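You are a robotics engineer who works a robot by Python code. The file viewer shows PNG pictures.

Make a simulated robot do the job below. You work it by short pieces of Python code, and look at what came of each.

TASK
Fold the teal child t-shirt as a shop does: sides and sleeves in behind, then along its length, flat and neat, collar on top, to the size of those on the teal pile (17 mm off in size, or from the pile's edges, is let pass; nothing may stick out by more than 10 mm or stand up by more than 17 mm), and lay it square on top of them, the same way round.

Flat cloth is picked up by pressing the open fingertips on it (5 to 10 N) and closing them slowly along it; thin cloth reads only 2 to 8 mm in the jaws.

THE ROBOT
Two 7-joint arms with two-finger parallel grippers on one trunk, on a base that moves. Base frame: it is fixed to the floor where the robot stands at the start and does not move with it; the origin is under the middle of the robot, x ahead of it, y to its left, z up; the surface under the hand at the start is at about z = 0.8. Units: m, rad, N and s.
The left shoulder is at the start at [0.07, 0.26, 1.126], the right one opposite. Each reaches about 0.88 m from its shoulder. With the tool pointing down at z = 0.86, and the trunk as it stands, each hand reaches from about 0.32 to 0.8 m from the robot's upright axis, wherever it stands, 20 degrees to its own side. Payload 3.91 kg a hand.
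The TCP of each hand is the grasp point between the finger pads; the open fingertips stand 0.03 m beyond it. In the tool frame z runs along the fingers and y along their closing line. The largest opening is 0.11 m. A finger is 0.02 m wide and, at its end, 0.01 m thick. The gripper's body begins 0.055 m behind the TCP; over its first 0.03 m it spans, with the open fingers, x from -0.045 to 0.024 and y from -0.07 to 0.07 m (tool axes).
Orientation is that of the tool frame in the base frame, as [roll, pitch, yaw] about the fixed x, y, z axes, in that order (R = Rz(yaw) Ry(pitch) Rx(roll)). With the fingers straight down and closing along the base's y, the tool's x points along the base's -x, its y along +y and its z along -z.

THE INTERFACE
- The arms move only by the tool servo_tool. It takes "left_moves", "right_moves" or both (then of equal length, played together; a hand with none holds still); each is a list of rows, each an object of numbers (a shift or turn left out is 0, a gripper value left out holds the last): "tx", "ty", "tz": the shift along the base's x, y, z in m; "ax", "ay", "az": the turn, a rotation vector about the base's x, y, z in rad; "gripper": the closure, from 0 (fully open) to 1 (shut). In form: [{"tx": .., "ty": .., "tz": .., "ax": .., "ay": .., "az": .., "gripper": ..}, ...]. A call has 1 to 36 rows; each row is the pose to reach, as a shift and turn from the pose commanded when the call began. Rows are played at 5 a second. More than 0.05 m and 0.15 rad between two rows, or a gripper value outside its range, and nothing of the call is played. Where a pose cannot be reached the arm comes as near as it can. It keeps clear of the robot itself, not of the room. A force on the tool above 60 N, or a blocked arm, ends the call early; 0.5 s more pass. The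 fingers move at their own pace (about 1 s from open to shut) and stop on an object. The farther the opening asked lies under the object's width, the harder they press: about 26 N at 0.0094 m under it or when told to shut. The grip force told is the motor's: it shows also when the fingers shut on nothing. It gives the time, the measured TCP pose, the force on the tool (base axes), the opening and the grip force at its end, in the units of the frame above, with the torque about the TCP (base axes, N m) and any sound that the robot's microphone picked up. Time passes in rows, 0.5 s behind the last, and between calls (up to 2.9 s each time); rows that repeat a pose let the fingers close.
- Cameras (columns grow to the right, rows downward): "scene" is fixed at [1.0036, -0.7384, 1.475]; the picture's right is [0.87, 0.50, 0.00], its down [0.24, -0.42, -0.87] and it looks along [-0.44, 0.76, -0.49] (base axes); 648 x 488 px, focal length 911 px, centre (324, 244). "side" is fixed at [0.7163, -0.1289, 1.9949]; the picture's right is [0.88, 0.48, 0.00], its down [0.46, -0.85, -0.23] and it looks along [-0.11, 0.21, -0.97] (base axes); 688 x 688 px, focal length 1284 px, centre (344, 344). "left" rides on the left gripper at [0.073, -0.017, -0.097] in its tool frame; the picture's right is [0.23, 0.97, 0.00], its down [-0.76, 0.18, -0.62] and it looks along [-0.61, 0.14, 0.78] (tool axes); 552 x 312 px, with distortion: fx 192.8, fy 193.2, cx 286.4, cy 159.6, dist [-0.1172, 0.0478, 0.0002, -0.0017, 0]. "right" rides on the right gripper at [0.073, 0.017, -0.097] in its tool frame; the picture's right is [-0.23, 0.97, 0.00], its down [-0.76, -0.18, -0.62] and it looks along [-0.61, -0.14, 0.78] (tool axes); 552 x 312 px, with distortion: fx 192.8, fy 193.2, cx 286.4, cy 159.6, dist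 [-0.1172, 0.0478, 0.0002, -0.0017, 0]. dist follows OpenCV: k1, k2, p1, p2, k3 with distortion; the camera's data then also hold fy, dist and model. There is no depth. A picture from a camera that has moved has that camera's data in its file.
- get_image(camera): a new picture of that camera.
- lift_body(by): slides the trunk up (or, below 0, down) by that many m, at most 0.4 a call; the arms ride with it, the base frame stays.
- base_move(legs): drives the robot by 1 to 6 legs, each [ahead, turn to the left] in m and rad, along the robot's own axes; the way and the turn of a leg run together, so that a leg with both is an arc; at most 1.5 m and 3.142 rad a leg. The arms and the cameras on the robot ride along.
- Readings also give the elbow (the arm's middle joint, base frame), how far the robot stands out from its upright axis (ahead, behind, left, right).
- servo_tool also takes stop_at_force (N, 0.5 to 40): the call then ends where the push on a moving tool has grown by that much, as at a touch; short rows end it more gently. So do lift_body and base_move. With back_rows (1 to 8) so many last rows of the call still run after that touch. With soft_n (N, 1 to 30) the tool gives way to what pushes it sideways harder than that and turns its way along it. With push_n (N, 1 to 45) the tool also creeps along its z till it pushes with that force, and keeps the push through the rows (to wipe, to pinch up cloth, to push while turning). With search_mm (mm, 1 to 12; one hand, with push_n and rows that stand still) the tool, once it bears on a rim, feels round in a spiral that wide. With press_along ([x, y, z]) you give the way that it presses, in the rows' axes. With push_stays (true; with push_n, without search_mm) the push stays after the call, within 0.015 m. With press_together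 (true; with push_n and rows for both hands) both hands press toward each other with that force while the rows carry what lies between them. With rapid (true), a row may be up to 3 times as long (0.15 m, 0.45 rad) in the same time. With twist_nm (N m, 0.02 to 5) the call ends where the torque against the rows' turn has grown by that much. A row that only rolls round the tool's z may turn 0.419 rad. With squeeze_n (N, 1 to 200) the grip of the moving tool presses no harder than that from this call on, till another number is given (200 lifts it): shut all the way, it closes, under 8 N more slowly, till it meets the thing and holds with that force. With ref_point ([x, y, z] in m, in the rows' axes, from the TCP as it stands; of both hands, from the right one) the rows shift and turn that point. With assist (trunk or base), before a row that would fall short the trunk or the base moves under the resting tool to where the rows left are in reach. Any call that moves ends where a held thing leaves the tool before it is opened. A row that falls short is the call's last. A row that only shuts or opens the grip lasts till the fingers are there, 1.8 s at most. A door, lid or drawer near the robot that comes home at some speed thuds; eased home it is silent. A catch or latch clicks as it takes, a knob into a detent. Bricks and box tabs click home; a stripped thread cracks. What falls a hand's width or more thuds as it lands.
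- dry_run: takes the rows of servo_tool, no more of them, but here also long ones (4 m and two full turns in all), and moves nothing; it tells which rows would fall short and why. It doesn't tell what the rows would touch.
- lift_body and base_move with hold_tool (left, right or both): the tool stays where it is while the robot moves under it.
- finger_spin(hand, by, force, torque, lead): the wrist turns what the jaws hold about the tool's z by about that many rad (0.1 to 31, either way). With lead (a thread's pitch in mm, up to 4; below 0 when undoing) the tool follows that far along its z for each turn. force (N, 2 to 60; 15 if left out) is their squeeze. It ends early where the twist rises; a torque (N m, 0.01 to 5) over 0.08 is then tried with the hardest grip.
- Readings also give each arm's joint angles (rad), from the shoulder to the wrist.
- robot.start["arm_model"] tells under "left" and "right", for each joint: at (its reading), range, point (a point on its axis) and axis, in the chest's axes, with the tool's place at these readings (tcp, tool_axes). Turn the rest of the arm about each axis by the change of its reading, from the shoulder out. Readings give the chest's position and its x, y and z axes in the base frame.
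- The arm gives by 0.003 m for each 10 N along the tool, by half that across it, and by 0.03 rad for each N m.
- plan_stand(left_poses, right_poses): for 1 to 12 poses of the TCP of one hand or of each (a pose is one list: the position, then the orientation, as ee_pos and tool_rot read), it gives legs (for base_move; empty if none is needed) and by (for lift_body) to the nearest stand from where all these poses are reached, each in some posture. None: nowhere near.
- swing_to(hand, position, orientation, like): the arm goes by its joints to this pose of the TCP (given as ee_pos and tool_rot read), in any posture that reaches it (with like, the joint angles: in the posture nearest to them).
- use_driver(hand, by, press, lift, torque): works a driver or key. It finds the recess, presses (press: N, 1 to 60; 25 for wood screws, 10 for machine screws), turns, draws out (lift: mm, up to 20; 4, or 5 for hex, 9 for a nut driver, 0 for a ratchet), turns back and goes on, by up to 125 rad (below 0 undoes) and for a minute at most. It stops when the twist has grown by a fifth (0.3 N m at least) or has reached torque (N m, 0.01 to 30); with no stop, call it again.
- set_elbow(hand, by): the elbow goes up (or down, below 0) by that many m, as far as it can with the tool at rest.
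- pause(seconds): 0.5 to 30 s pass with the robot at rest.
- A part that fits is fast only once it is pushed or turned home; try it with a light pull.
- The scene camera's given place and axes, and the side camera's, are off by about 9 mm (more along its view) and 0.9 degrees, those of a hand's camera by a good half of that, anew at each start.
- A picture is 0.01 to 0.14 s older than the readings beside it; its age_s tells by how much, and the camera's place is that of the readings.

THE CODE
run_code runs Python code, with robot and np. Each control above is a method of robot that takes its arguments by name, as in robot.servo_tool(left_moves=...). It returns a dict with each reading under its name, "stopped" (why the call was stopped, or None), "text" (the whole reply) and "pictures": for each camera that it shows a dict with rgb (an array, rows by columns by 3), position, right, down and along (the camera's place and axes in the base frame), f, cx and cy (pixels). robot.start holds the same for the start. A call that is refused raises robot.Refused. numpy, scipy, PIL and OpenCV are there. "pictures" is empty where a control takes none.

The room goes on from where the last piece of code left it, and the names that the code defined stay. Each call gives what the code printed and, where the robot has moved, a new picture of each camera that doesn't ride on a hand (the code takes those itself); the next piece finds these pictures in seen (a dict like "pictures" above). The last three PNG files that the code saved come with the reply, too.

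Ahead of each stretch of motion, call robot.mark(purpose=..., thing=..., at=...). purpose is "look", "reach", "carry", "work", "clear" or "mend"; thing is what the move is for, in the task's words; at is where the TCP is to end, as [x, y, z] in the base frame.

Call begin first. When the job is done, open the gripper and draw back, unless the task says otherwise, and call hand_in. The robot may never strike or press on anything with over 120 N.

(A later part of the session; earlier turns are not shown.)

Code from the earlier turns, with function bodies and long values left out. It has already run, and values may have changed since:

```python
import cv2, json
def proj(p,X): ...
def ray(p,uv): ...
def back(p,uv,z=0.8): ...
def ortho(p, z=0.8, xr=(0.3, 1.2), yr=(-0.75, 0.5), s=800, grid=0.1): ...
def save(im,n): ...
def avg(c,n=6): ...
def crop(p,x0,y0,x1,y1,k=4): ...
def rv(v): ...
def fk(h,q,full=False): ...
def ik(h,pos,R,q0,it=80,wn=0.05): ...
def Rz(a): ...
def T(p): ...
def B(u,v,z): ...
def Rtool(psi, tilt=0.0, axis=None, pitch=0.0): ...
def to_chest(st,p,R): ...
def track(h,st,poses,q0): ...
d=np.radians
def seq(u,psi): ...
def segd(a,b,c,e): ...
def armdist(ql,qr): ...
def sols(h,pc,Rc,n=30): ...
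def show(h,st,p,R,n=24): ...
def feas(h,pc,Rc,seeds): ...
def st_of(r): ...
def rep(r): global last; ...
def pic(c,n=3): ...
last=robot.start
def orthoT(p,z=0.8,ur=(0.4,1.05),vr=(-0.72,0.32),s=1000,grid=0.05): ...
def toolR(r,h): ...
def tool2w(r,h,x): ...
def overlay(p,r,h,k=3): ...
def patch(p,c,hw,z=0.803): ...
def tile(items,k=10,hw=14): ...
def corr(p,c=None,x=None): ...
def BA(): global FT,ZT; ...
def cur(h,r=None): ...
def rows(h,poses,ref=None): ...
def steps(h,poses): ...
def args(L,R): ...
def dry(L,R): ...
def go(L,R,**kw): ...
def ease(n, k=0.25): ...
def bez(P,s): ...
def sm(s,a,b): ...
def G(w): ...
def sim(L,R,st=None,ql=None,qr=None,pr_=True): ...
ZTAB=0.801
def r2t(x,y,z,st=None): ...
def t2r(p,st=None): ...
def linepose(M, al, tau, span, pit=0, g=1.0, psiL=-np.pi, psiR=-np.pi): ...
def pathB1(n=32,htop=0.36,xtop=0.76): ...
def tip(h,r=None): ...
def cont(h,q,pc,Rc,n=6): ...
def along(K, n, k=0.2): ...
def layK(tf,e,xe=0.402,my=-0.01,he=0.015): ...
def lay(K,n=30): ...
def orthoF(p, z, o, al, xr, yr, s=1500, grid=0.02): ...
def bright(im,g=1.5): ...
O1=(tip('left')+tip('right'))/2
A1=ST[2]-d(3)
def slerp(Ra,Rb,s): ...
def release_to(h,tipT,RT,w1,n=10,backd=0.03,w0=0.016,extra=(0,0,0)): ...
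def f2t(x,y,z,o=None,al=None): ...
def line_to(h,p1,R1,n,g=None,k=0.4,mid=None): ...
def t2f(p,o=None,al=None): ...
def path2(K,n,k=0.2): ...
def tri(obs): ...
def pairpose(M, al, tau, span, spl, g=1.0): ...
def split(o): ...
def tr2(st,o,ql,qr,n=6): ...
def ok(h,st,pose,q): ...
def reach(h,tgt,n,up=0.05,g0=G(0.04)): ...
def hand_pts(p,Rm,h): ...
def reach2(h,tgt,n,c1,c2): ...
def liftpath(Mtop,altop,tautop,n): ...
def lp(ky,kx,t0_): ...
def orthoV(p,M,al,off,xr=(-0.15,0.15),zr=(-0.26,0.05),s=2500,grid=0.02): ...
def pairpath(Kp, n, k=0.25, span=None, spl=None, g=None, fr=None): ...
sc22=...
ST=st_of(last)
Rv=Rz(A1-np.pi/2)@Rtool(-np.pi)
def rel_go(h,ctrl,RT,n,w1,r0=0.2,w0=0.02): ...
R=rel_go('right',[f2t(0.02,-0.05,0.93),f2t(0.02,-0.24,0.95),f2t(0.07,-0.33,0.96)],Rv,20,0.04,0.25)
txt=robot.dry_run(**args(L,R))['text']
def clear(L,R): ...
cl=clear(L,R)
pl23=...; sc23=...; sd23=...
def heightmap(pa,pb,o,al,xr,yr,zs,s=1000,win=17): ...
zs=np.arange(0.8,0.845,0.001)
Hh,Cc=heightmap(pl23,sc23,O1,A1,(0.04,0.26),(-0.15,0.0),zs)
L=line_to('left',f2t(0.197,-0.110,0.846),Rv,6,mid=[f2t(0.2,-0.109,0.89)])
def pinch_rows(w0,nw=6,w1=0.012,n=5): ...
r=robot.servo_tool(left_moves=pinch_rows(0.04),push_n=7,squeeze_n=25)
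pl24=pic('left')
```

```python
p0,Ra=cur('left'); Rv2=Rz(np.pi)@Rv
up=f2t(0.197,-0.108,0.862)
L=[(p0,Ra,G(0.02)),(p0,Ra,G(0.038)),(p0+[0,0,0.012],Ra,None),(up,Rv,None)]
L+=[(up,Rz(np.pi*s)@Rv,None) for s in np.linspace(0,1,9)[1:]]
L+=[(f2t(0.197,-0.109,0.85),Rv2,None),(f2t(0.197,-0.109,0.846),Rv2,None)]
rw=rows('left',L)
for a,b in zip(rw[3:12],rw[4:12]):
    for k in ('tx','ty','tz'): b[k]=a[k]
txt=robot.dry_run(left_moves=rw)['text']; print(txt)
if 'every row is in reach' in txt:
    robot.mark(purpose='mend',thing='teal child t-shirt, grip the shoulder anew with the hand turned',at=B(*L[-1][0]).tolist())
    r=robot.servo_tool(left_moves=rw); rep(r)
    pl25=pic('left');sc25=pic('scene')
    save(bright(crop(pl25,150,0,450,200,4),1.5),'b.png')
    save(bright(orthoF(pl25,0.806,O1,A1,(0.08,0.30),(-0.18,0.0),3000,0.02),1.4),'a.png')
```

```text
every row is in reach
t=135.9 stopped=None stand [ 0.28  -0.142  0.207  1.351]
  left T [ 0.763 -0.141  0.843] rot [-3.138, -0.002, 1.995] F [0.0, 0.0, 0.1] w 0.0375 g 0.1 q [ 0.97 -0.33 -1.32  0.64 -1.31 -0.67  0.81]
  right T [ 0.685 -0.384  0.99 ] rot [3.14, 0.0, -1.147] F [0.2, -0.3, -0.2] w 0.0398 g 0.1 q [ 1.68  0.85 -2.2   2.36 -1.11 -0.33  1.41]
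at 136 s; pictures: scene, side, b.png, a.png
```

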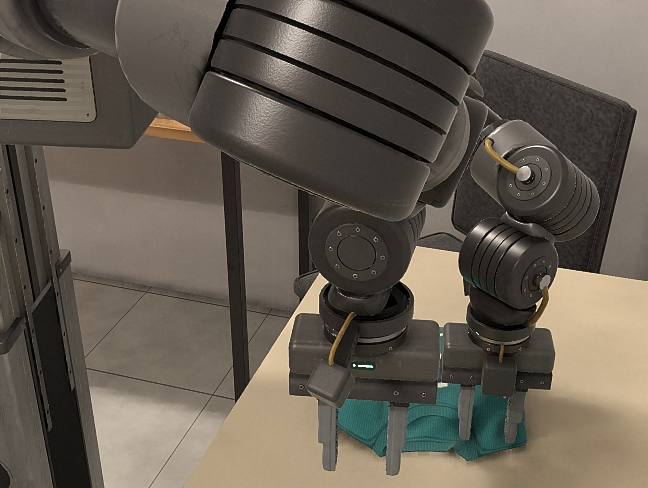

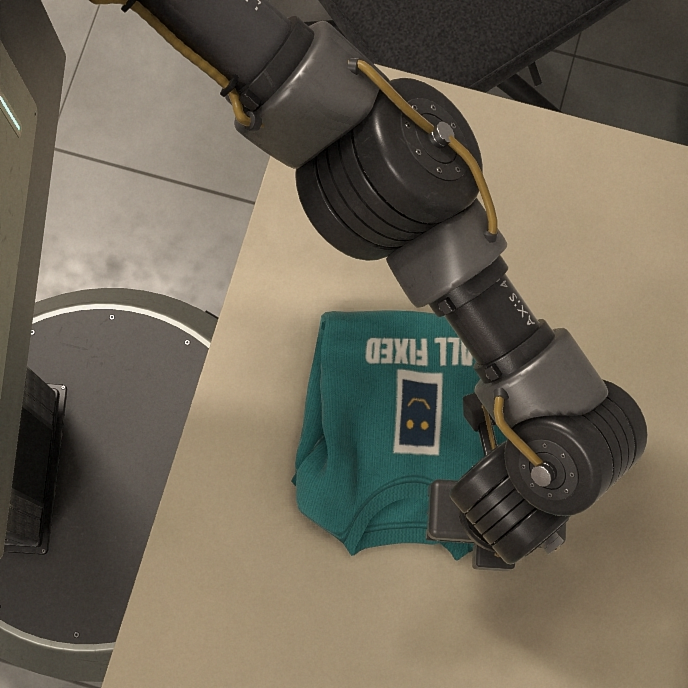

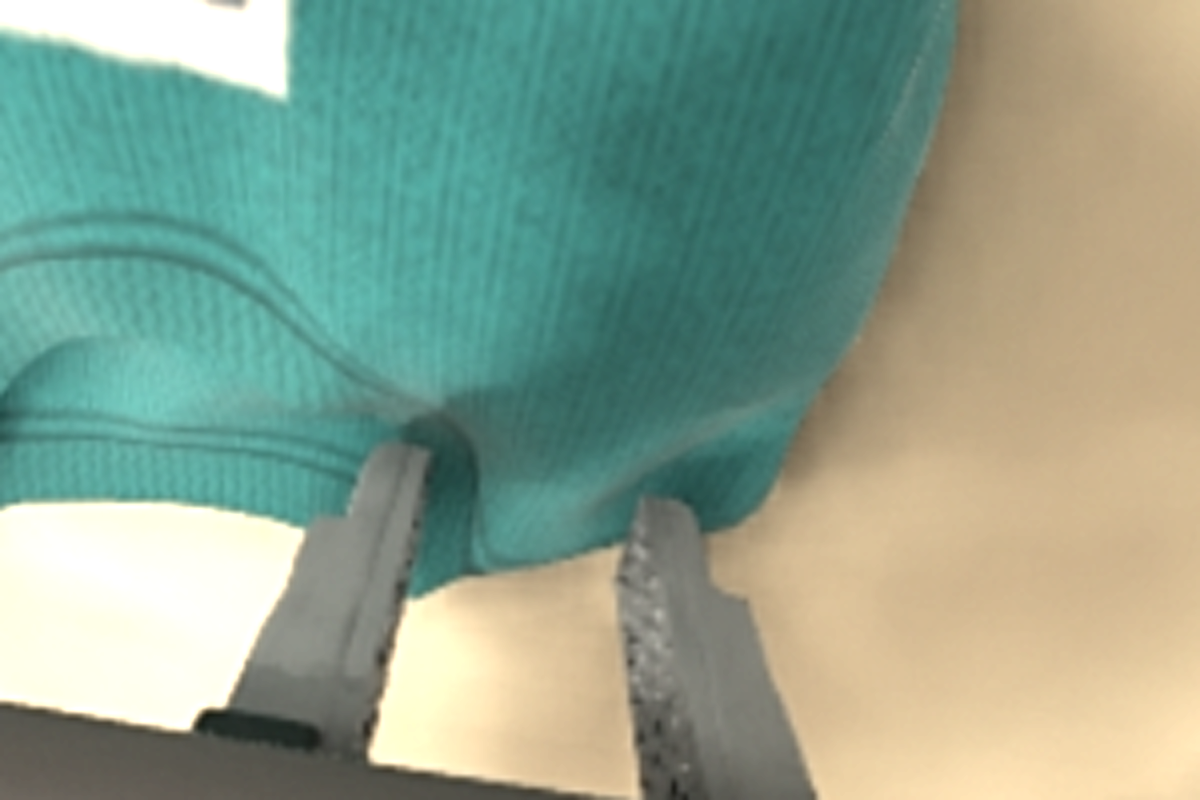

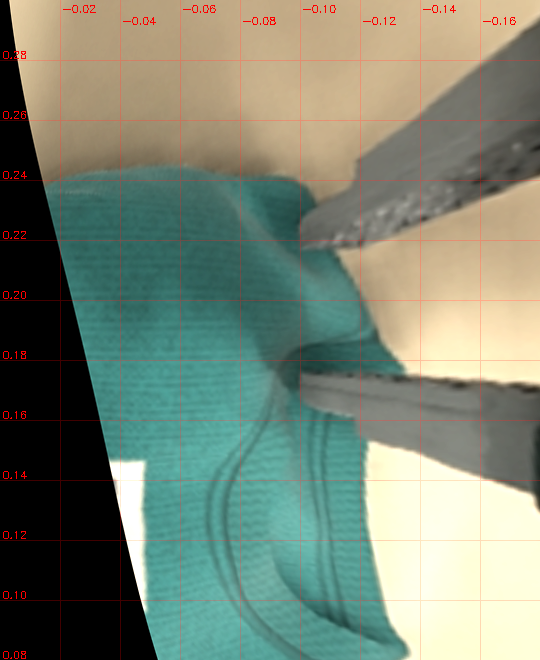

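```python
ps=pic('side'); pl_=pic('left'); psc=pic('scene')
save(orthoF(ps,0.806,O1,A1,(-0.1,0.46),(-0.3,0.4),s=1300),'a.png')
save(psc['rgb'],'b.png')
save(cv2.resize(pl_['rgb'],None,fx=2,fy=2),'c.png')
print(ST,cur('left'),cur('right'))
```

```text
(np.float64(0.280149848035342), np.float64(-0.14214324692286576), np.float64(0.20732450200469743), 1.3501) (array([ 0.764, -0.14 ,  0.843]), array([[-0.208,  0.978, -0.004],
       [ 0.978,  0.208,  0.001],
       [ 0.002, -0.004, -1.   ]])) (array([ 0.685, -0.384,  0.99 ]), array([[ 0.208, -0.978, -0.002],
       [-0.978, -0.208, -0.   ],
       [ 0.   ,  0.002, -1.   ]]))
at 136 s; pictures: a.png, b.png, c.png
```

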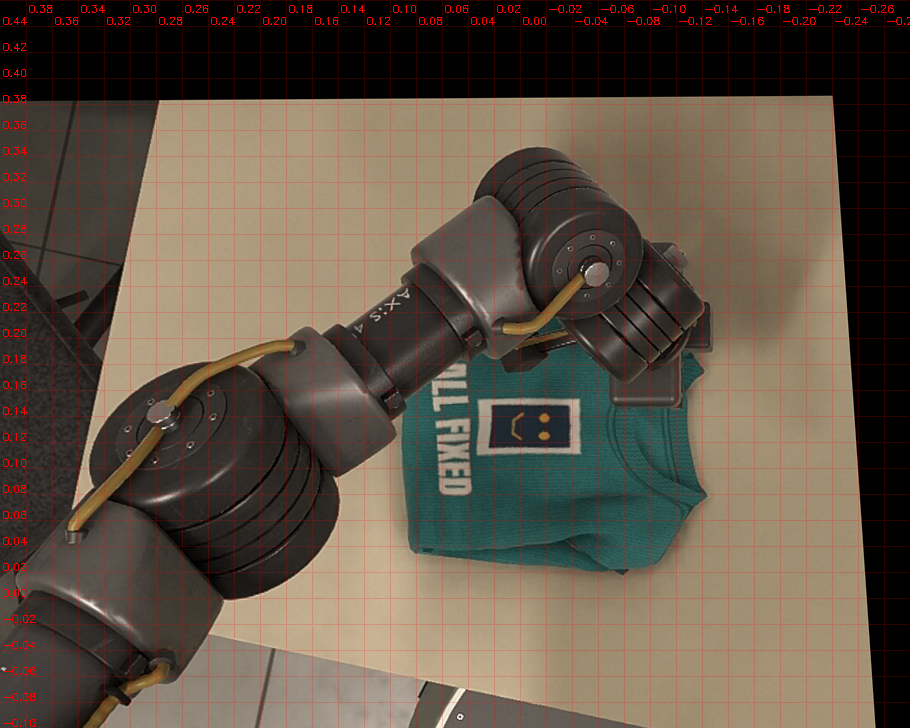

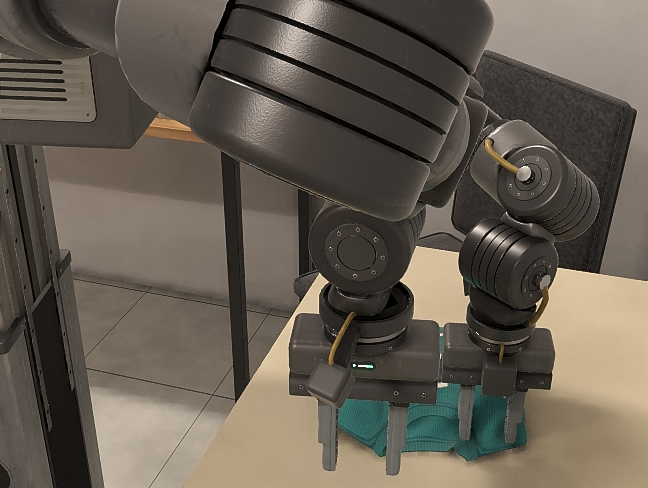

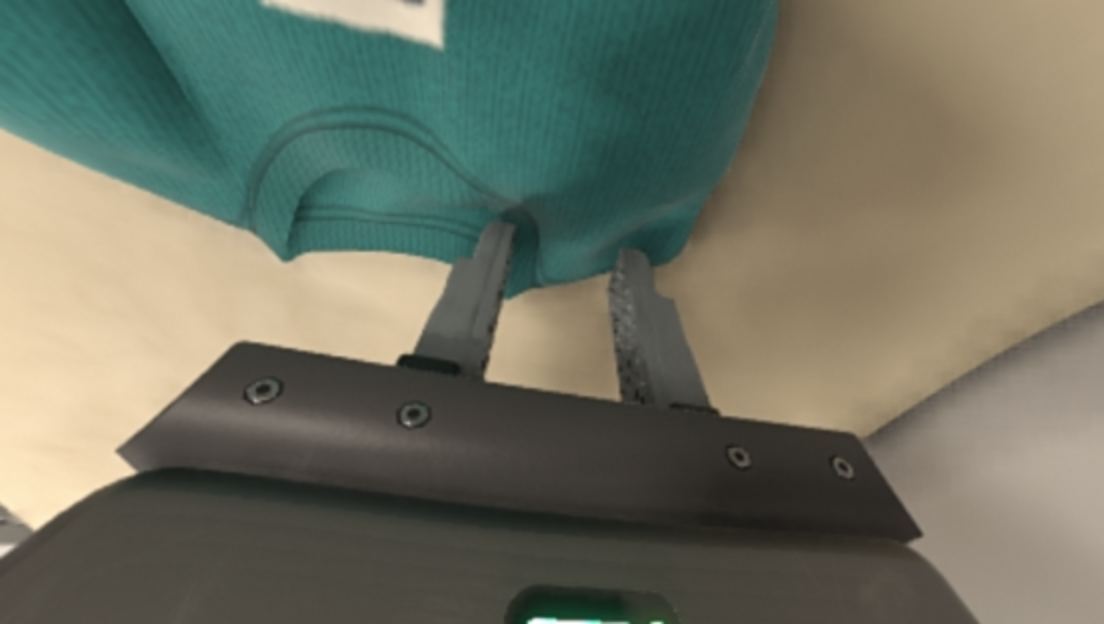

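```python
p,_=cur('left')
robot.mark(purpose='mend',thing='teal t-shirt: far shoulder, to open it and redo the side folds',at=B(p[0],p[1],0.832).tolist())
r=robot.servo_tool(left_moves=pinch_rows(0.04,nw=5),push_n=7,squeeze_n=25); rep(r)
pl_=pic('left'); save(cv2.resize(pl_['rgb'],None,fx=2,fy=2),'c.png')
```

```text
t=144.3 stopped=None stand [ 0.28  -0.142  0.207  1.351]
  left T [ 0.764 -0.142  0.833] rot [-3.142, -0.003, 1.991] F [-0.5, 0.3, 7.3] w 0.0048 g 7.2 q [ 0.96 -0.35 -1.34  0.58 -1.26 -0.66  0.76]
  right T [ 0.684 -0.384  0.99 ] rot [3.14, 0.0, -1.147] F [0.7, -0.2, 0.0] w 0.0398 g 0.1 q [ 1.67  0.85 -2.2   2.36 -1.11 -0.33  1.41]
at 145 s; pictures: scene, side, c.png
```

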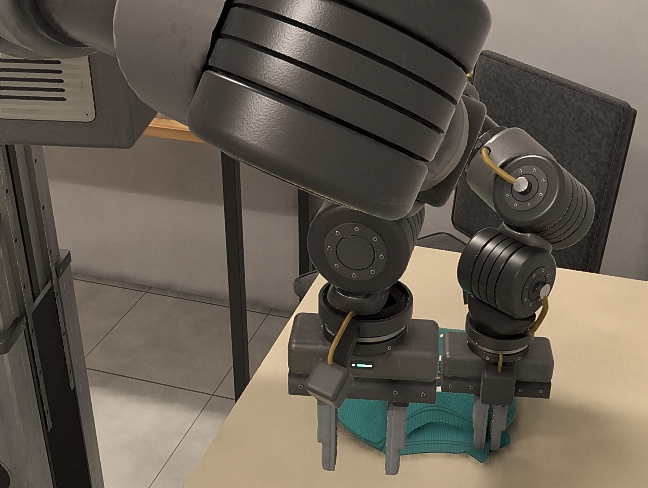

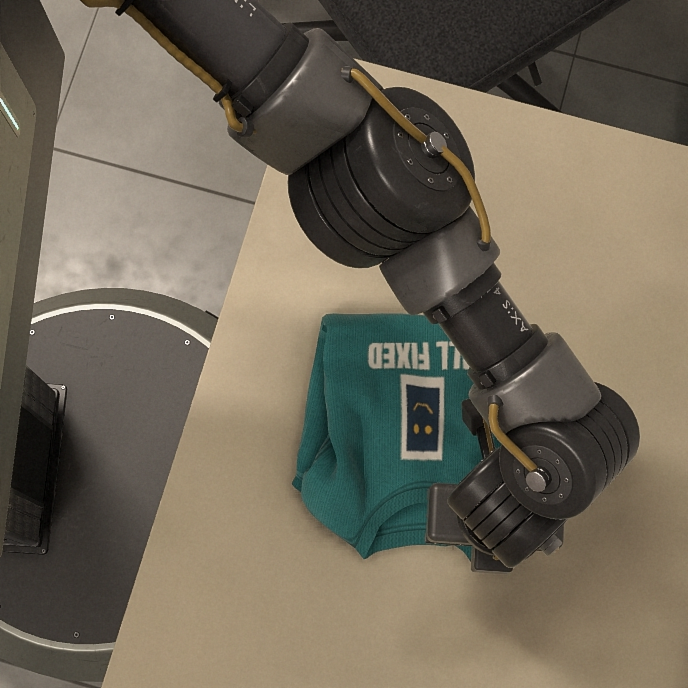

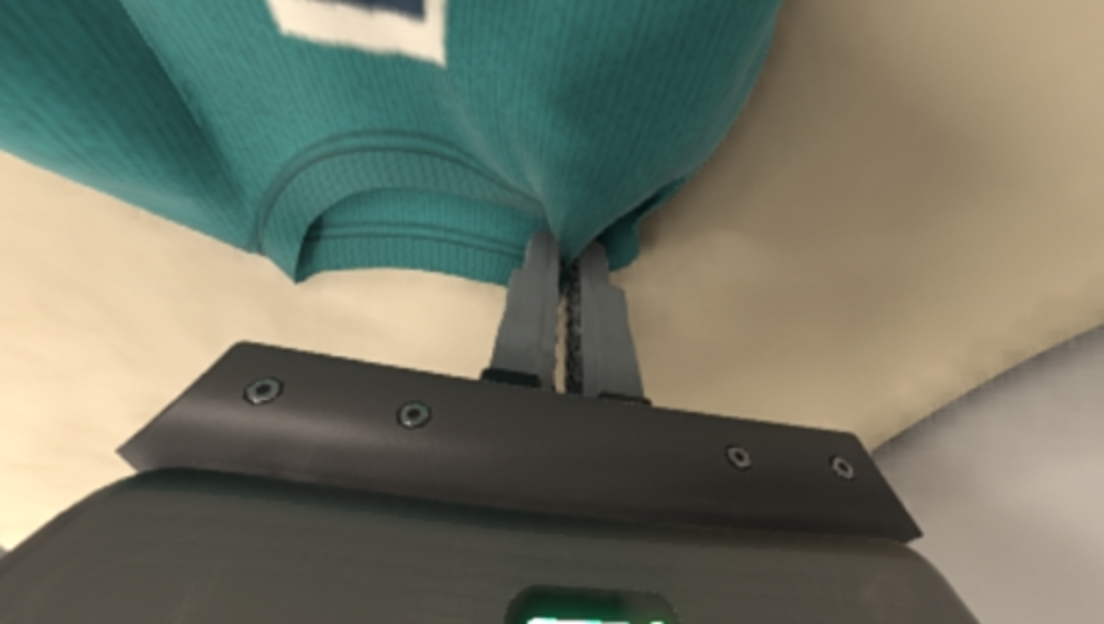

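```python
t0=t2f(tip('left')); print(t0)
R0l=cur('left')[1]
K=np.array([[t0[1],t0[2]-ZTAB,t0[0]],[-0.098,0.06,0.197],[-0.045,0.14,0.2],[0.03,0.185,0.203],[0.11,0.195,0.205],[0.2,0.168,0.205],[0.265,0.115,0.205]])
n=32
PP=along(K,n,0.2); s2=ease(n,0.15)
L=[]
for (y,h,x),s in zip(PP,s2):
    Rm=slerp(R0l,Rv2,min(1,s*4)); Rm=Rz(-np.pi*s)@Rm
    L.append((f2t(x,y,ZTAB+h)-Rm[:,2]*0.03,Rm,1.0))
print(np.round(L[-1][1]-Rv,3),steps('left',L))
print(robot.dry_run(**args(L,None))['text'])
a=track('left',st_of(last),[(p,r) for p,r,g in L],last['left_joint angles']); print(a[-1][0].round(2),max(x[1] for x in a))
```

```text
[ 0.197 -0.11   0.803]
[[ 0.  0. -0.]
 [ 0.  0.  0.]
 [ 0.  0.  0.]] (np.float64(0.019554995332151617), 0.11166798531717302)
every row is in reach
[ 1.49  0.64 -1.97  1.79 -1.15 -0.16 -2.02] 4.552252871008668e-16
at 148 s; pictures: scene, side
```

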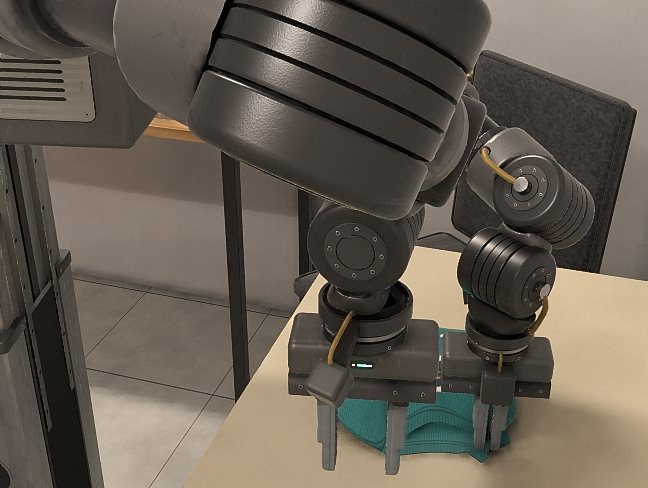

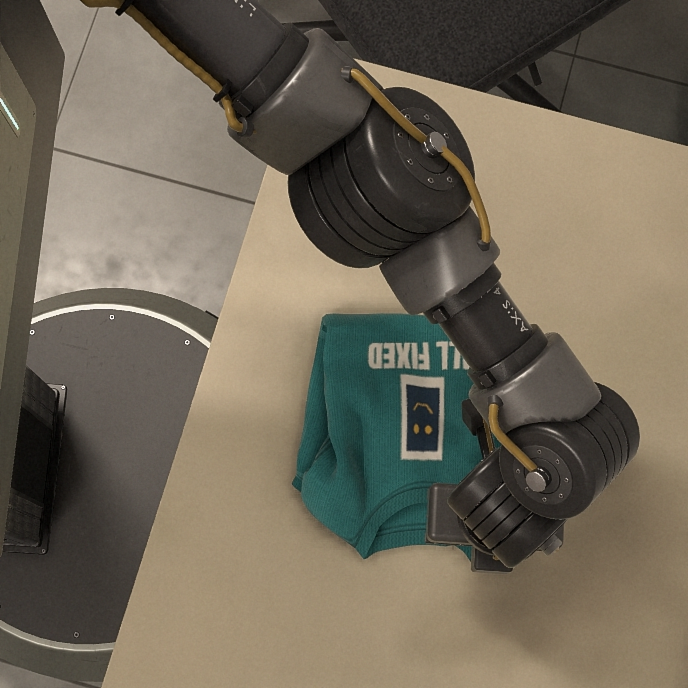

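```python
robot.mark(purpose='mend',thing='teal t-shirt: open the collar half to the left',at=B(*L[-1][0]).tolist())
go(L,None)
ps=pic('side'); pl_=pic('left')
save(orthoF(ps,0.806,O1,A1,(-0.1,0.4),(-0.25,0.4),s=1400),'a.png')
save(cv2.resize(pl_['rgb'],None,fx=2,fy=2),'c.png')
```

```text
t=154.5 stopped=None stand [ 0.28  -0.142  0.207  1.349]
  left T [0.694 0.228 0.944] rot [-3.14, 0.002, -1.148] F [0.2, -0.3, 0.2] w 0.0042 g 6.0 q [ 1.6   0.61 -2.17  1.82 -1.   -0.12 -1.97]
  right T [ 0.685 -0.384  0.99 ] rot [3.14, 0.0, -1.147] F [0.4, -0.1, -0.4] w 0.0398 g 0.1 q [ 1.68  0.85 -2.2   2.37 -1.12 -0.32  1.41]
at 155 s; pictures: scene, side, a.png, c.png
```

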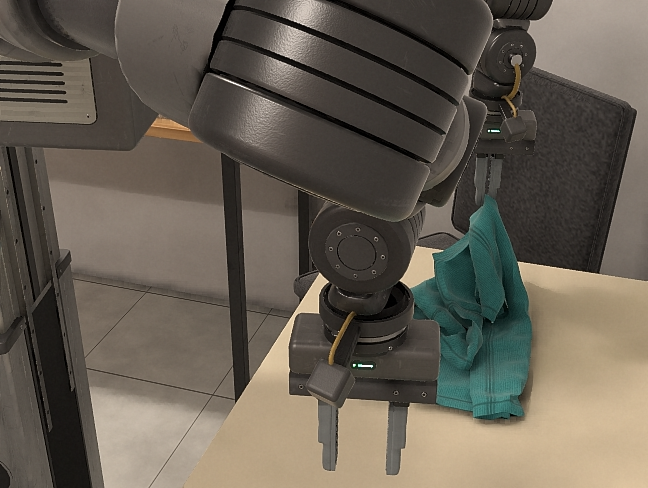

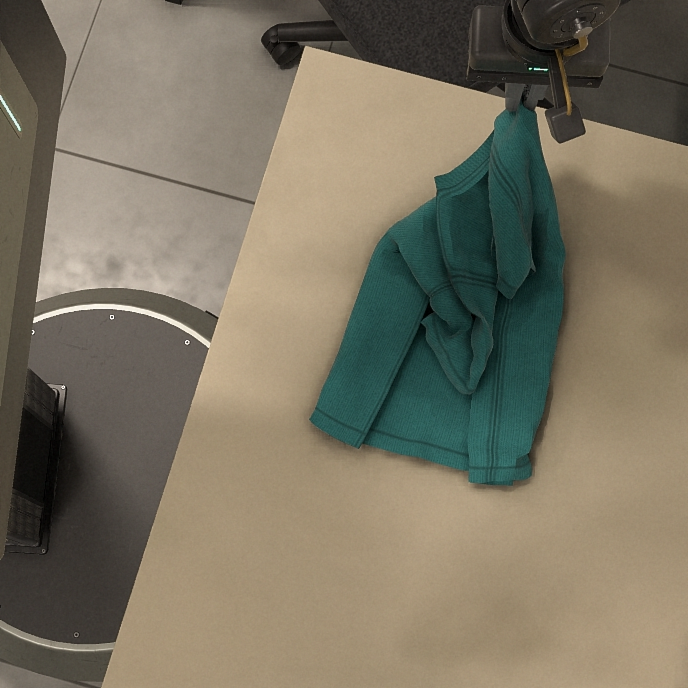

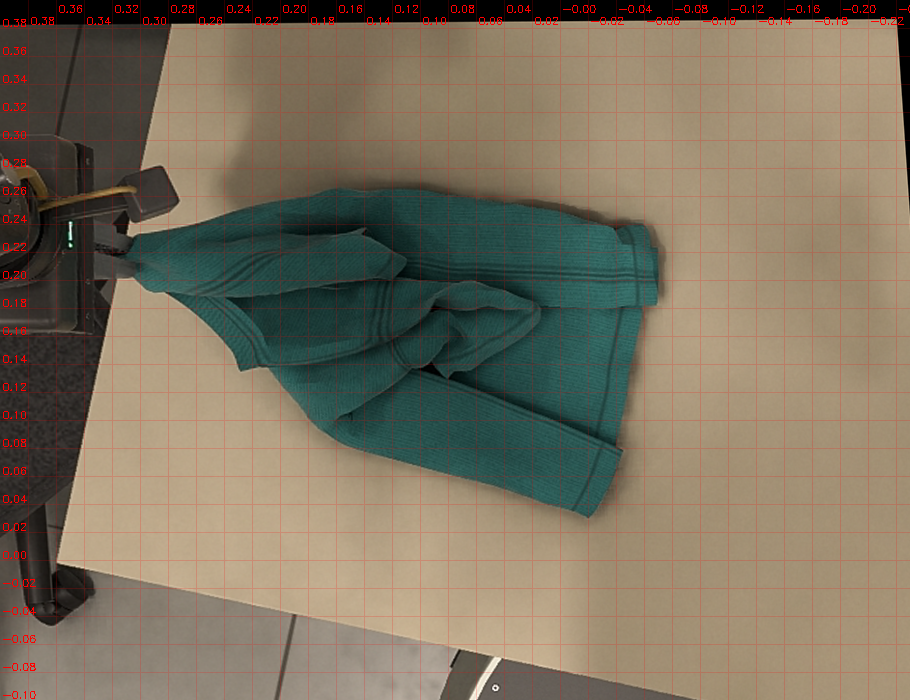

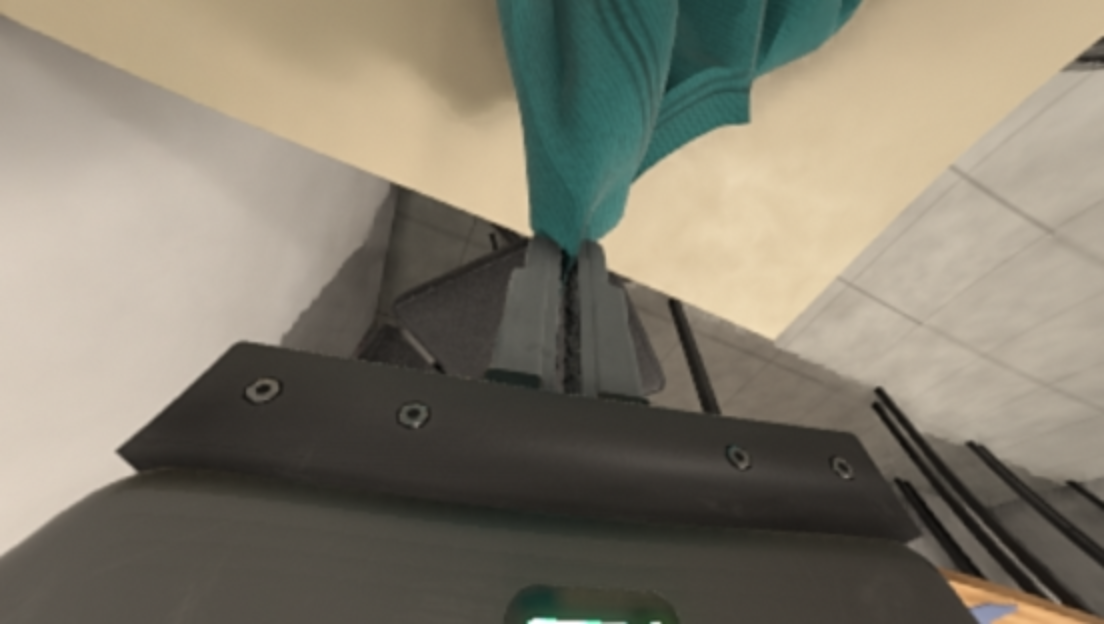

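```python
ps=pic('side',5); psc=pic('scene',5); pr_=pic('right',3)
save(bright(orthoF(ps,0.812,O1,A1,(0.0,0.3),(-0.1,0.2),s=3200,grid=0.02),1.5),'a.png')
save(bright(crop(psc,400,180,560,440,4),1.4),'b.png')
save(cv2.resize(pr_['rgb'],None,fx=2,fy=2),'c.png')
```

```text
at 155 s; pictures: a.png, b.png, c.png
```

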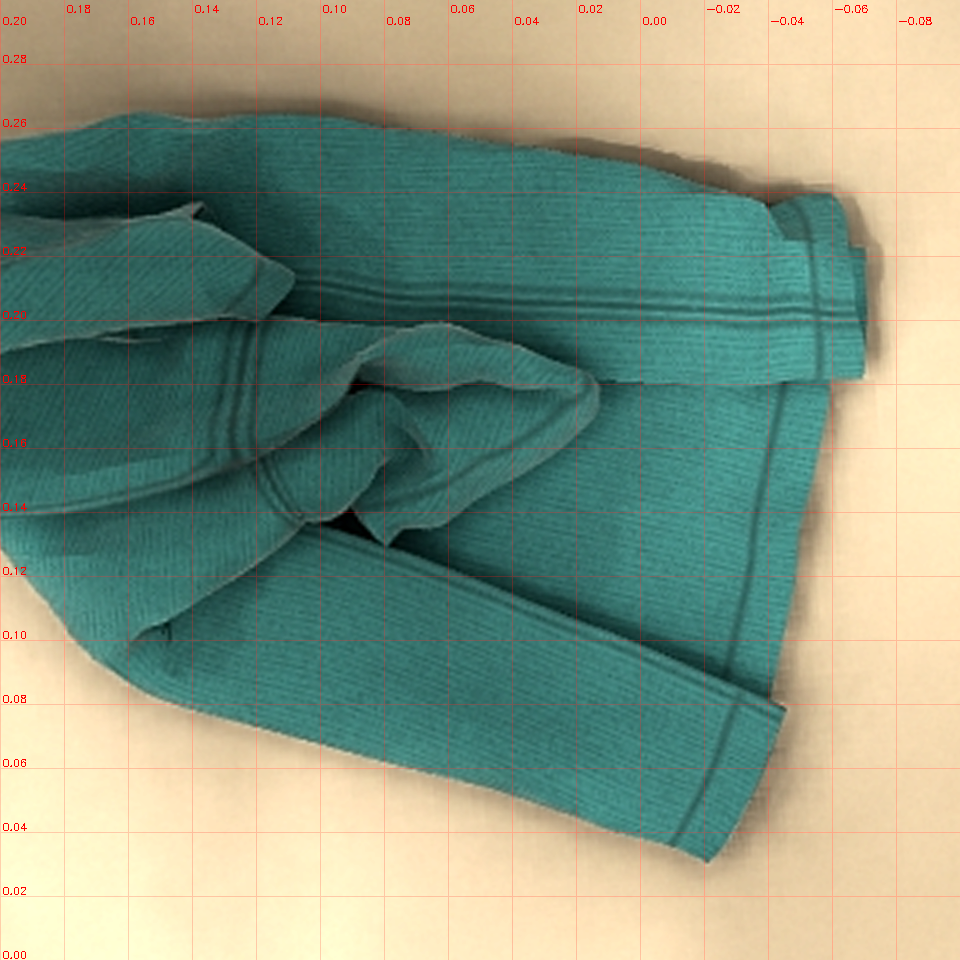

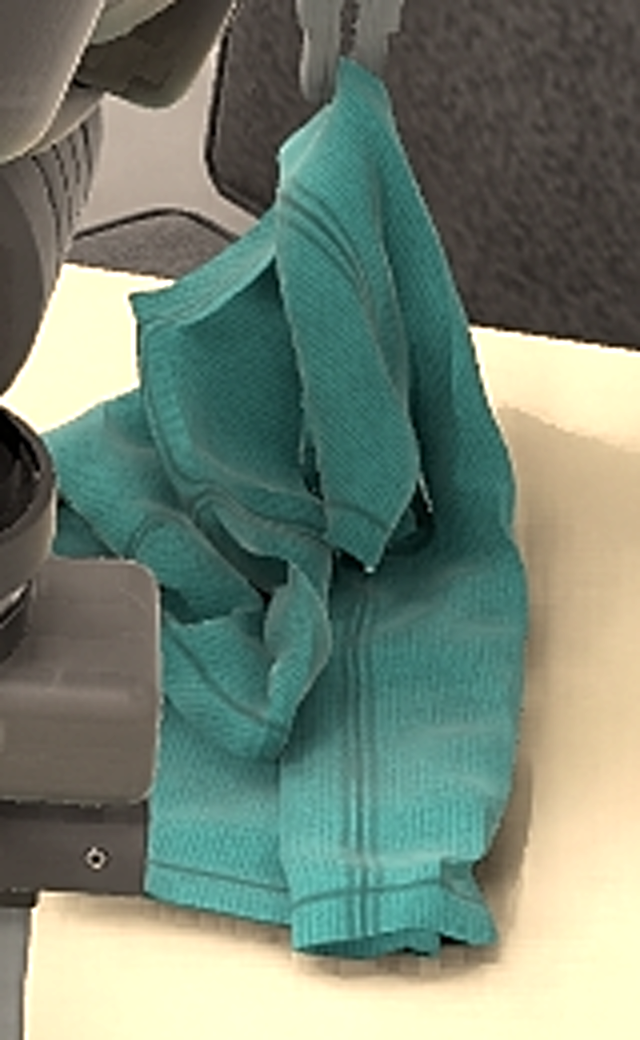

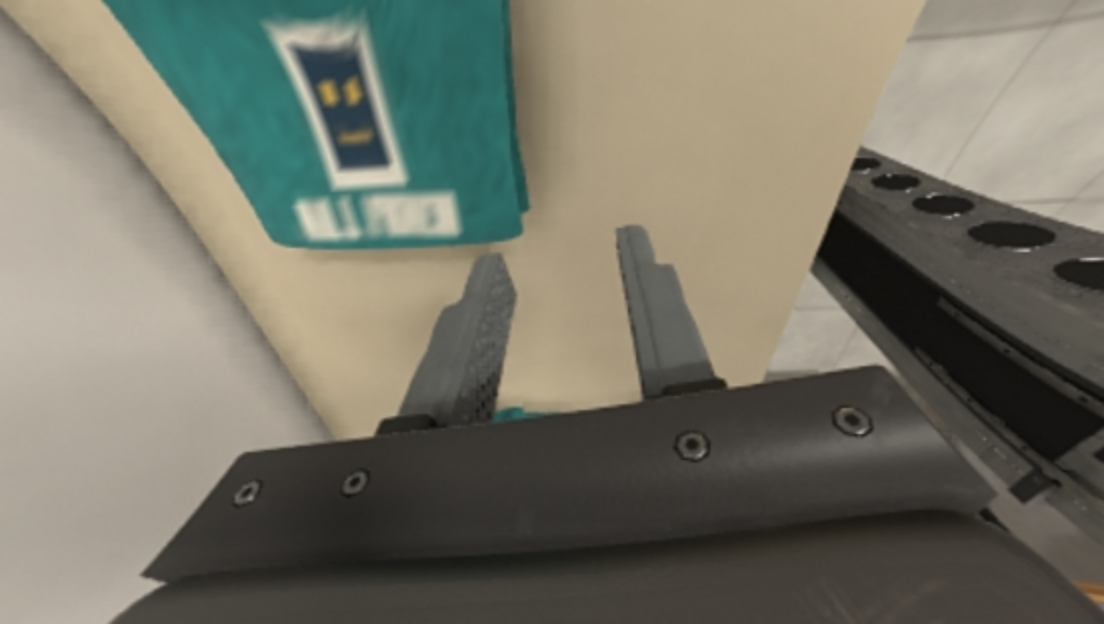

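```python
tg=f2t(0.219,-0.048,0.845)
p0,_=cur('right')
R=line_to('right',tg,Rv,13,g=G(0.05),mid=[tg+[0,-0.03,0.12],tg+[0,0,0.06]])
print(steps('right',R))
robot.mark(purpose='reach',thing='teal t-shirt: far hem corner',at=B(*tg).tolist())
go(None,R)
pr_=pic('right'); save(cv2.resize(pr_['rgb'],None,fx=2,fy=2),'c.png')
```

```text
(np.float64(0.0557084337963994), 0.00030435067604989217)
Traceback (most recent call last):
  File "code65", line 6, in <module>
    go(None,R)
    ~~^^^^^^^^
  File "code15", line 31, in go
    r=robot.servo_tool(**args(L,R),**kw); rep(r); return r
Refused: row 4 steps farther than a row can; nothing moved
at 155 s; pictures: scene, side
```

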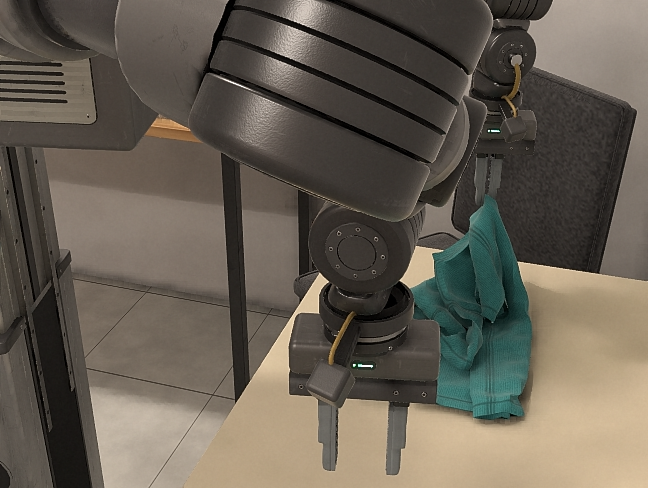

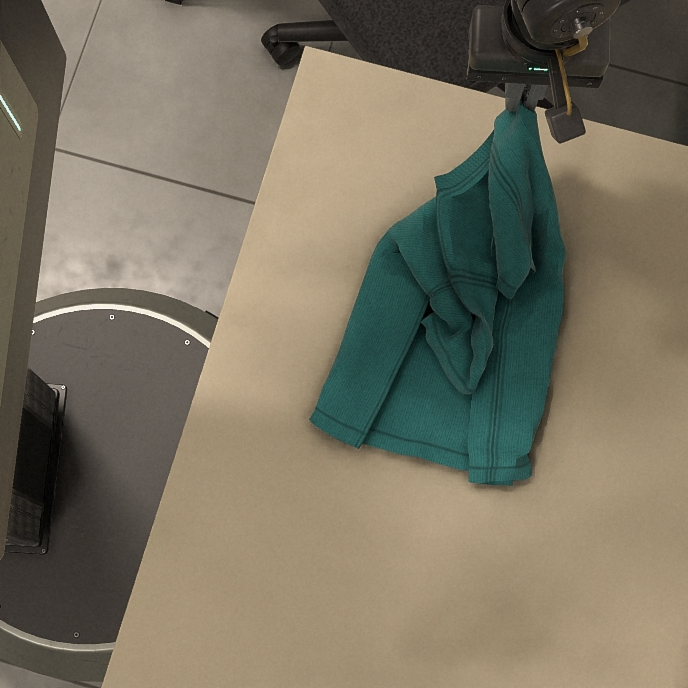

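```python
R=line_to('right',tg,Rv,17,g=G(0.05),mid=[tg+[0,-0.03,0.12],tg+[0,0,0.06]])
print(steps('right',R))
go(None,R)
pr_=pic('right'); save(cv2.resize(pr_['rgb'],None,fx=2,fy=2),'c.png')
```

```text
(np.float64(0.0430349842319095), 0.000233217302153829)
t=159.0 stopped=None stand [ 0.28  -0.142  0.207  1.352]
  left T [0.695 0.228 0.943] rot [-3.138, 0.002, -1.147] F [0.1, -0.2, 0.1] w 0.0042 g 6.3 q [ 1.59  0.6  -2.17  1.81 -0.99 -0.12 -1.97]
  right T [ 0.773 -0.076  0.844] rot [3.138, 0.0, -1.147] F [0.7, -0.2, -0.1] w 0.0498 g 0.1 q [ 1.33 -0.04 -2.14  1.25 -0.97 -0.06  1.34]
at 159 s; pictures: scene, side, c.png
```

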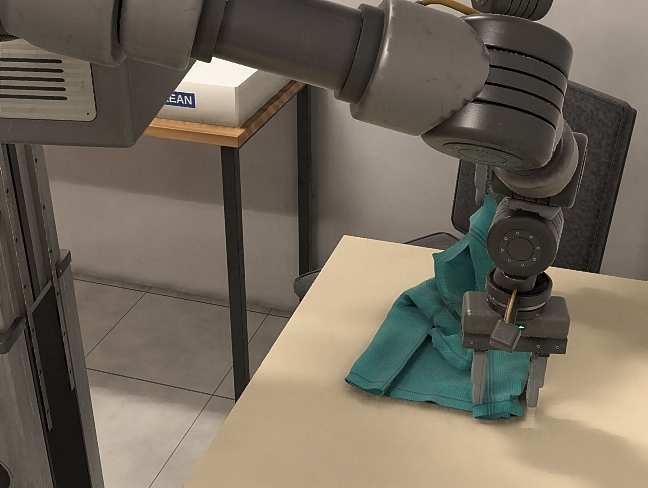

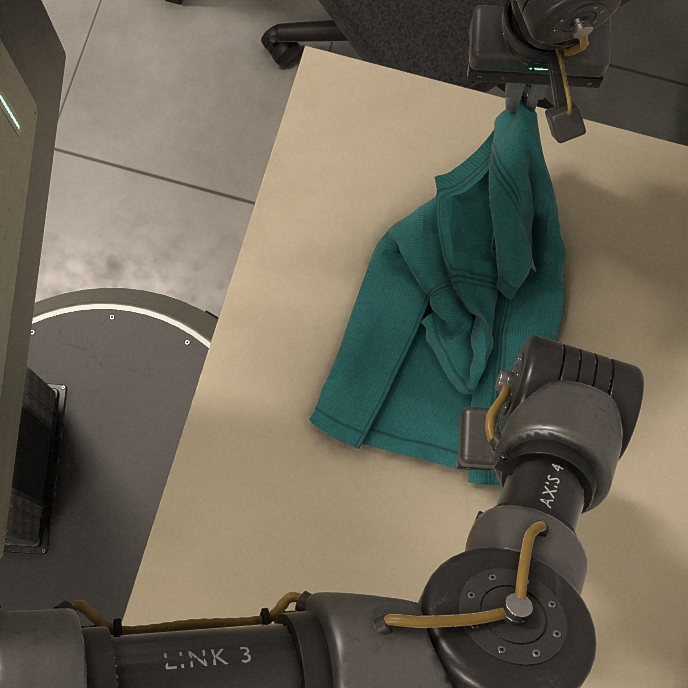

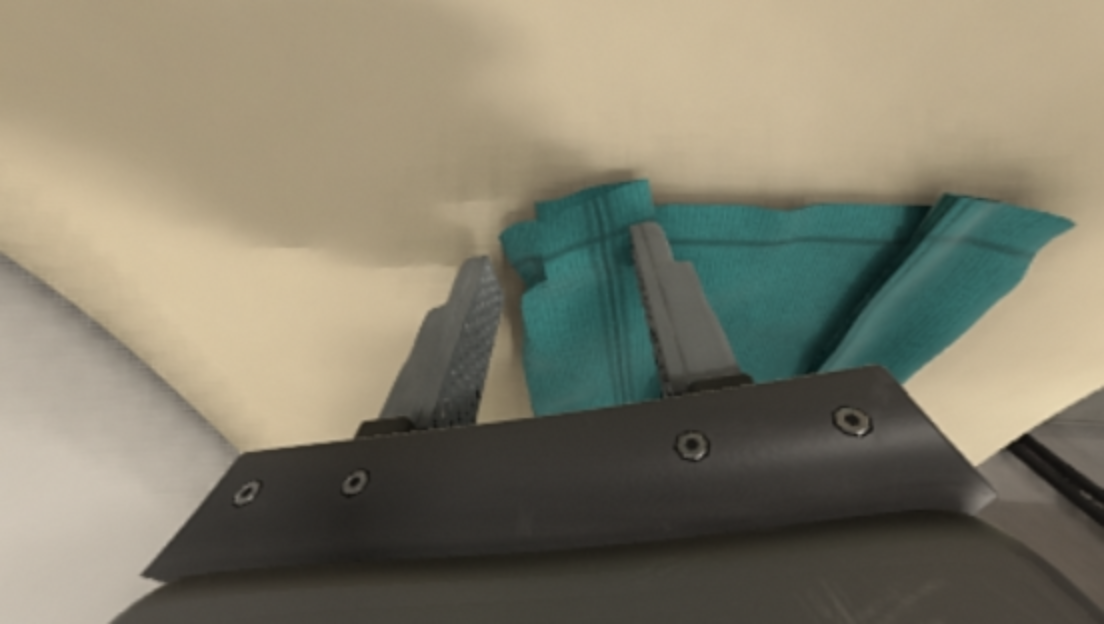

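```python
robot.mark(purpose='reach',thing='teal t-shirt: pinch far hem corner',at=B(tg[0],tg[1],0.833).tolist())
r=robot.servo_tool(right_moves=pinch_rows(0.05,nw=6,n=6),push_n=7); rep(r)
pr_=pic('right'); save(cv2.resize(pr_['rgb'],None,fx=2,fy=2),'c.png')
```

```text
t=169.5 stopped=None stand [ 0.28  -0.142  0.207  1.352]
  left T [0.694 0.228 0.944] rot [-3.138, 0.002, -1.147] F [0.1, -0.2, 0.1] w 0.0042 g 6.8 q [ 1.59  0.6  -2.17  1.81 -0.99 -0.12 -1.97]
  right T [ 0.773 -0.076  0.834] rot [3.138, 0.0, -1.148] F [0.3, -1.2, 8.0] w 0.0067 g 10.9 q [ 1.3  -0.05 -2.15  1.21 -0.96 -0.06  1.32]
at 170 s; pictures: scene, side, c.png
```

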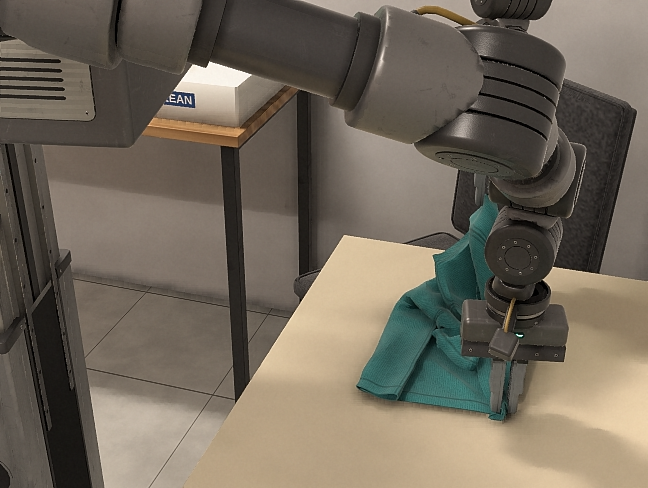

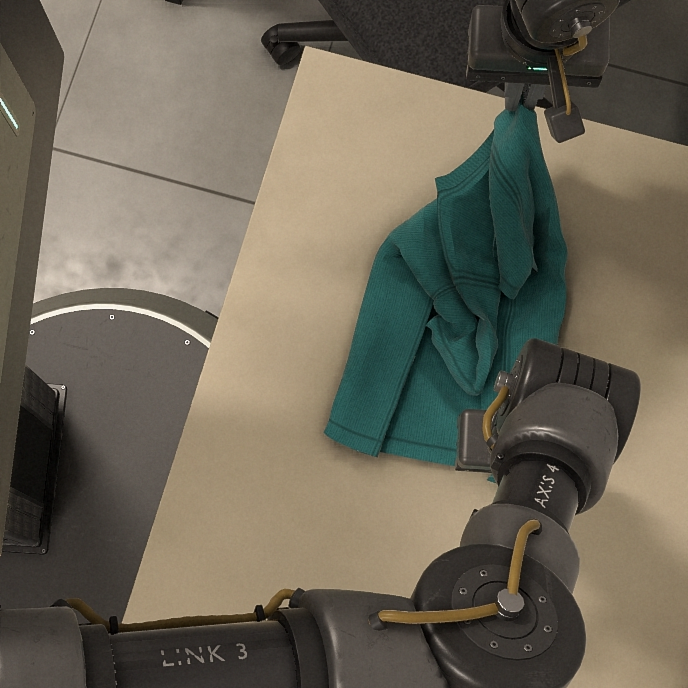

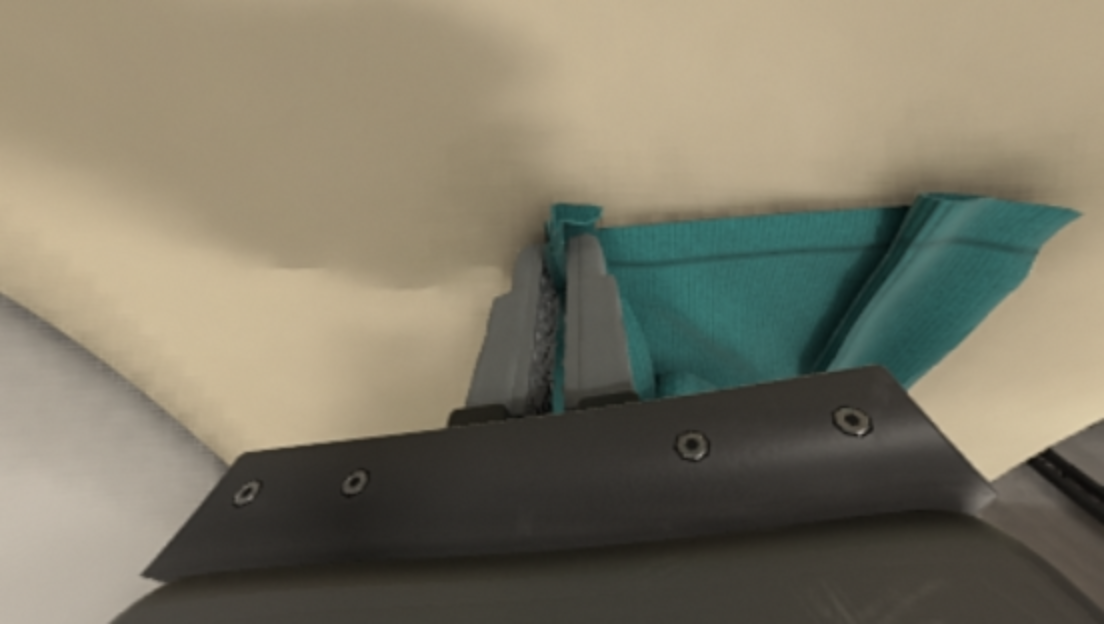

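```python
PIT=0; SPAN=0.39
AL=A1-np.pi/2
def lp(x,y,h,tau,span,e=0,g=None): return linepose(f2t(x,y,ZTAB+h),AL+e,d(tau),span,0,g)
def two_to(tgt,n,cL=None,cR=None,g=1.0,k=0.3,r0=0.05,r1=1.0):
    out=[]
    for h,t,c in (('left',tgt[0],cL),('right',tgt[1],cR)):
        p0,Ra=cur(h); t0=p0+Ra[:,2]*0.03; t1=t[0]+t[1][:,2]*0.03; o=[]
        for s in ease(n,k):
            tt=bez([t0]+([t0+np.array(x) for x in c] if c else [])+[t1],s); Rm=slerp(Ra,t[1],sm(s,r0,r1))
            o.append((tt-Rm[:,2]*0.03,Rm,g))
        out.append(o)
    return out
top=lp(0.345,0.0,0.36,43,SPAN)
L,R=two_to(top,22,cL=[(0,0,0.14)],cR=[(0,0,0.2)])
print(steps('left',L),steps('right',R),[round(np.linalg.norm(a[0]-b[0]),3) for a,b in zip(L,R)])
print(robot.dry_run(**args(L,R))['text']); _=sim(L,R)
```

```text
(np.float64(0.01860164563525758), 0.07070886642573627) (np.float64(0.025693481877372398), 0.0713884452969753) [np.float64(0.333), np.float64(0.332), np.float64(0.331), np.float64(0.33), np.float64(0.329), np.float64(0.329), np.float64(0.329), np.float64(0.33), np.float64(0.332), np.float64(0.334), np.float64(0.337), np.float64(0.341), np.float64(0.346), np.float64(0.351), np.float64(0.357), np.float64(0.363), np.float64(0.37), np.float64(0.376), np.float64(0.381), np.float64(0.385), np.float64(0.388), np.float64(0.39)]
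every row is in reach
Lerr 0.0 Rerr 0.0 armdist 0.314 q end [ 1.95  0.52 -1.97  2.04 -1.17 -0.55 -1.67] [ 1.96  0.45 -1.99  2.03 -1.17 -0.54  1.53]
at 170 s; pictures: scene, side
```

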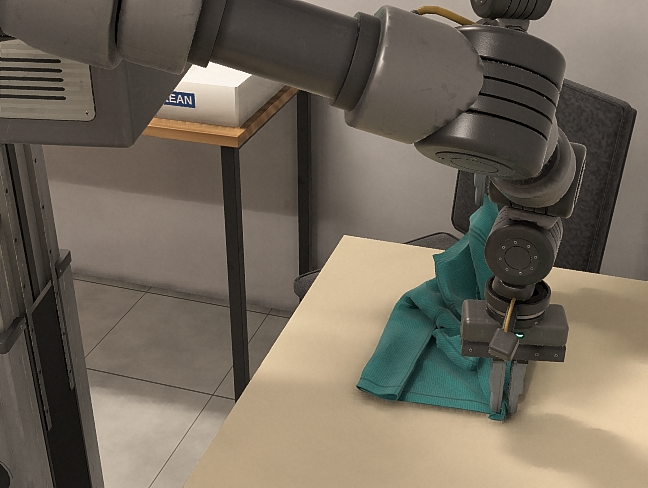

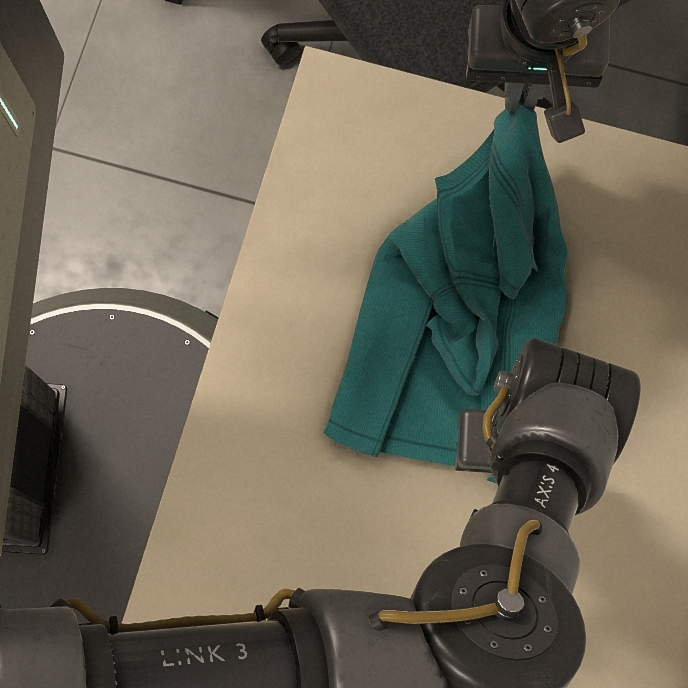

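```python
for z in (0.805,0.82,0.835):
    X=t2f(T(back(corr(psc),np.array([[529,313.]]),z)[0])); tl=t2f(tip('left')); tr=t2f(tip('right'))
    print(z,X,np.linalg.norm(X-tl)+np.linalg.norm(X-tr))
print(tl,tr)
```

```text
0.805 [0.267 0.156 0.805] 0.376440883099876
0.82 [0.263 0.133 0.82 ] 0.3599350265397858
0.835 [0.259 0.109 0.835] 0.3491349342179321
[0.205 0.267 0.914] [ 0.219 -0.047  0.804]
at 170 s; pictures: none, as the robot has not moved
```

```python
SPAN=0.365
top=lp(0.345,0.0,0.36,43,SPAN)
L,R=two_to(top,22,cL=[(0,0,0.14)],cR=[(0,0,0.2)])
robot.mark(purpose='mend',thing='teal t-shirt: lift by its side to hang flat',at=B(*top[1][0]).tolist())
go(L,R)
psc=pic('scene'); pl_=pic('left'); pr_=pic('right')
save(np.vstack([cv2.resize(pl_['rgb'],None,fx=1.6,fy=1.6),cv2.resize(pr_['rgb'],None,fx=1.6,fy=1.6)]),'c.png')
```

```text
t=174.4 stopped=None stand [ 0.28  -0.142  0.207  1.351]
  left T [0.83  0.17  1.183] rot [-2.389, 0.004, -1.145] F [-0.2, -0.5, -0.2] w 0.0042 g 6.4 q [ 1.98  0.47 -2.02  2.05 -1.16 -0.55 -1.61]
  right T [ 0.904 -0.188  1.18 ] rot [-2.388, 0.002, -1.15] F [0.3, -1.2, -0.2] w 0.005 g 26.0 q [ 1.96  0.41 -1.99  2.03 -1.2  -0.55  1.59]
at 175 s; pictures: scene, side, c.png
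```

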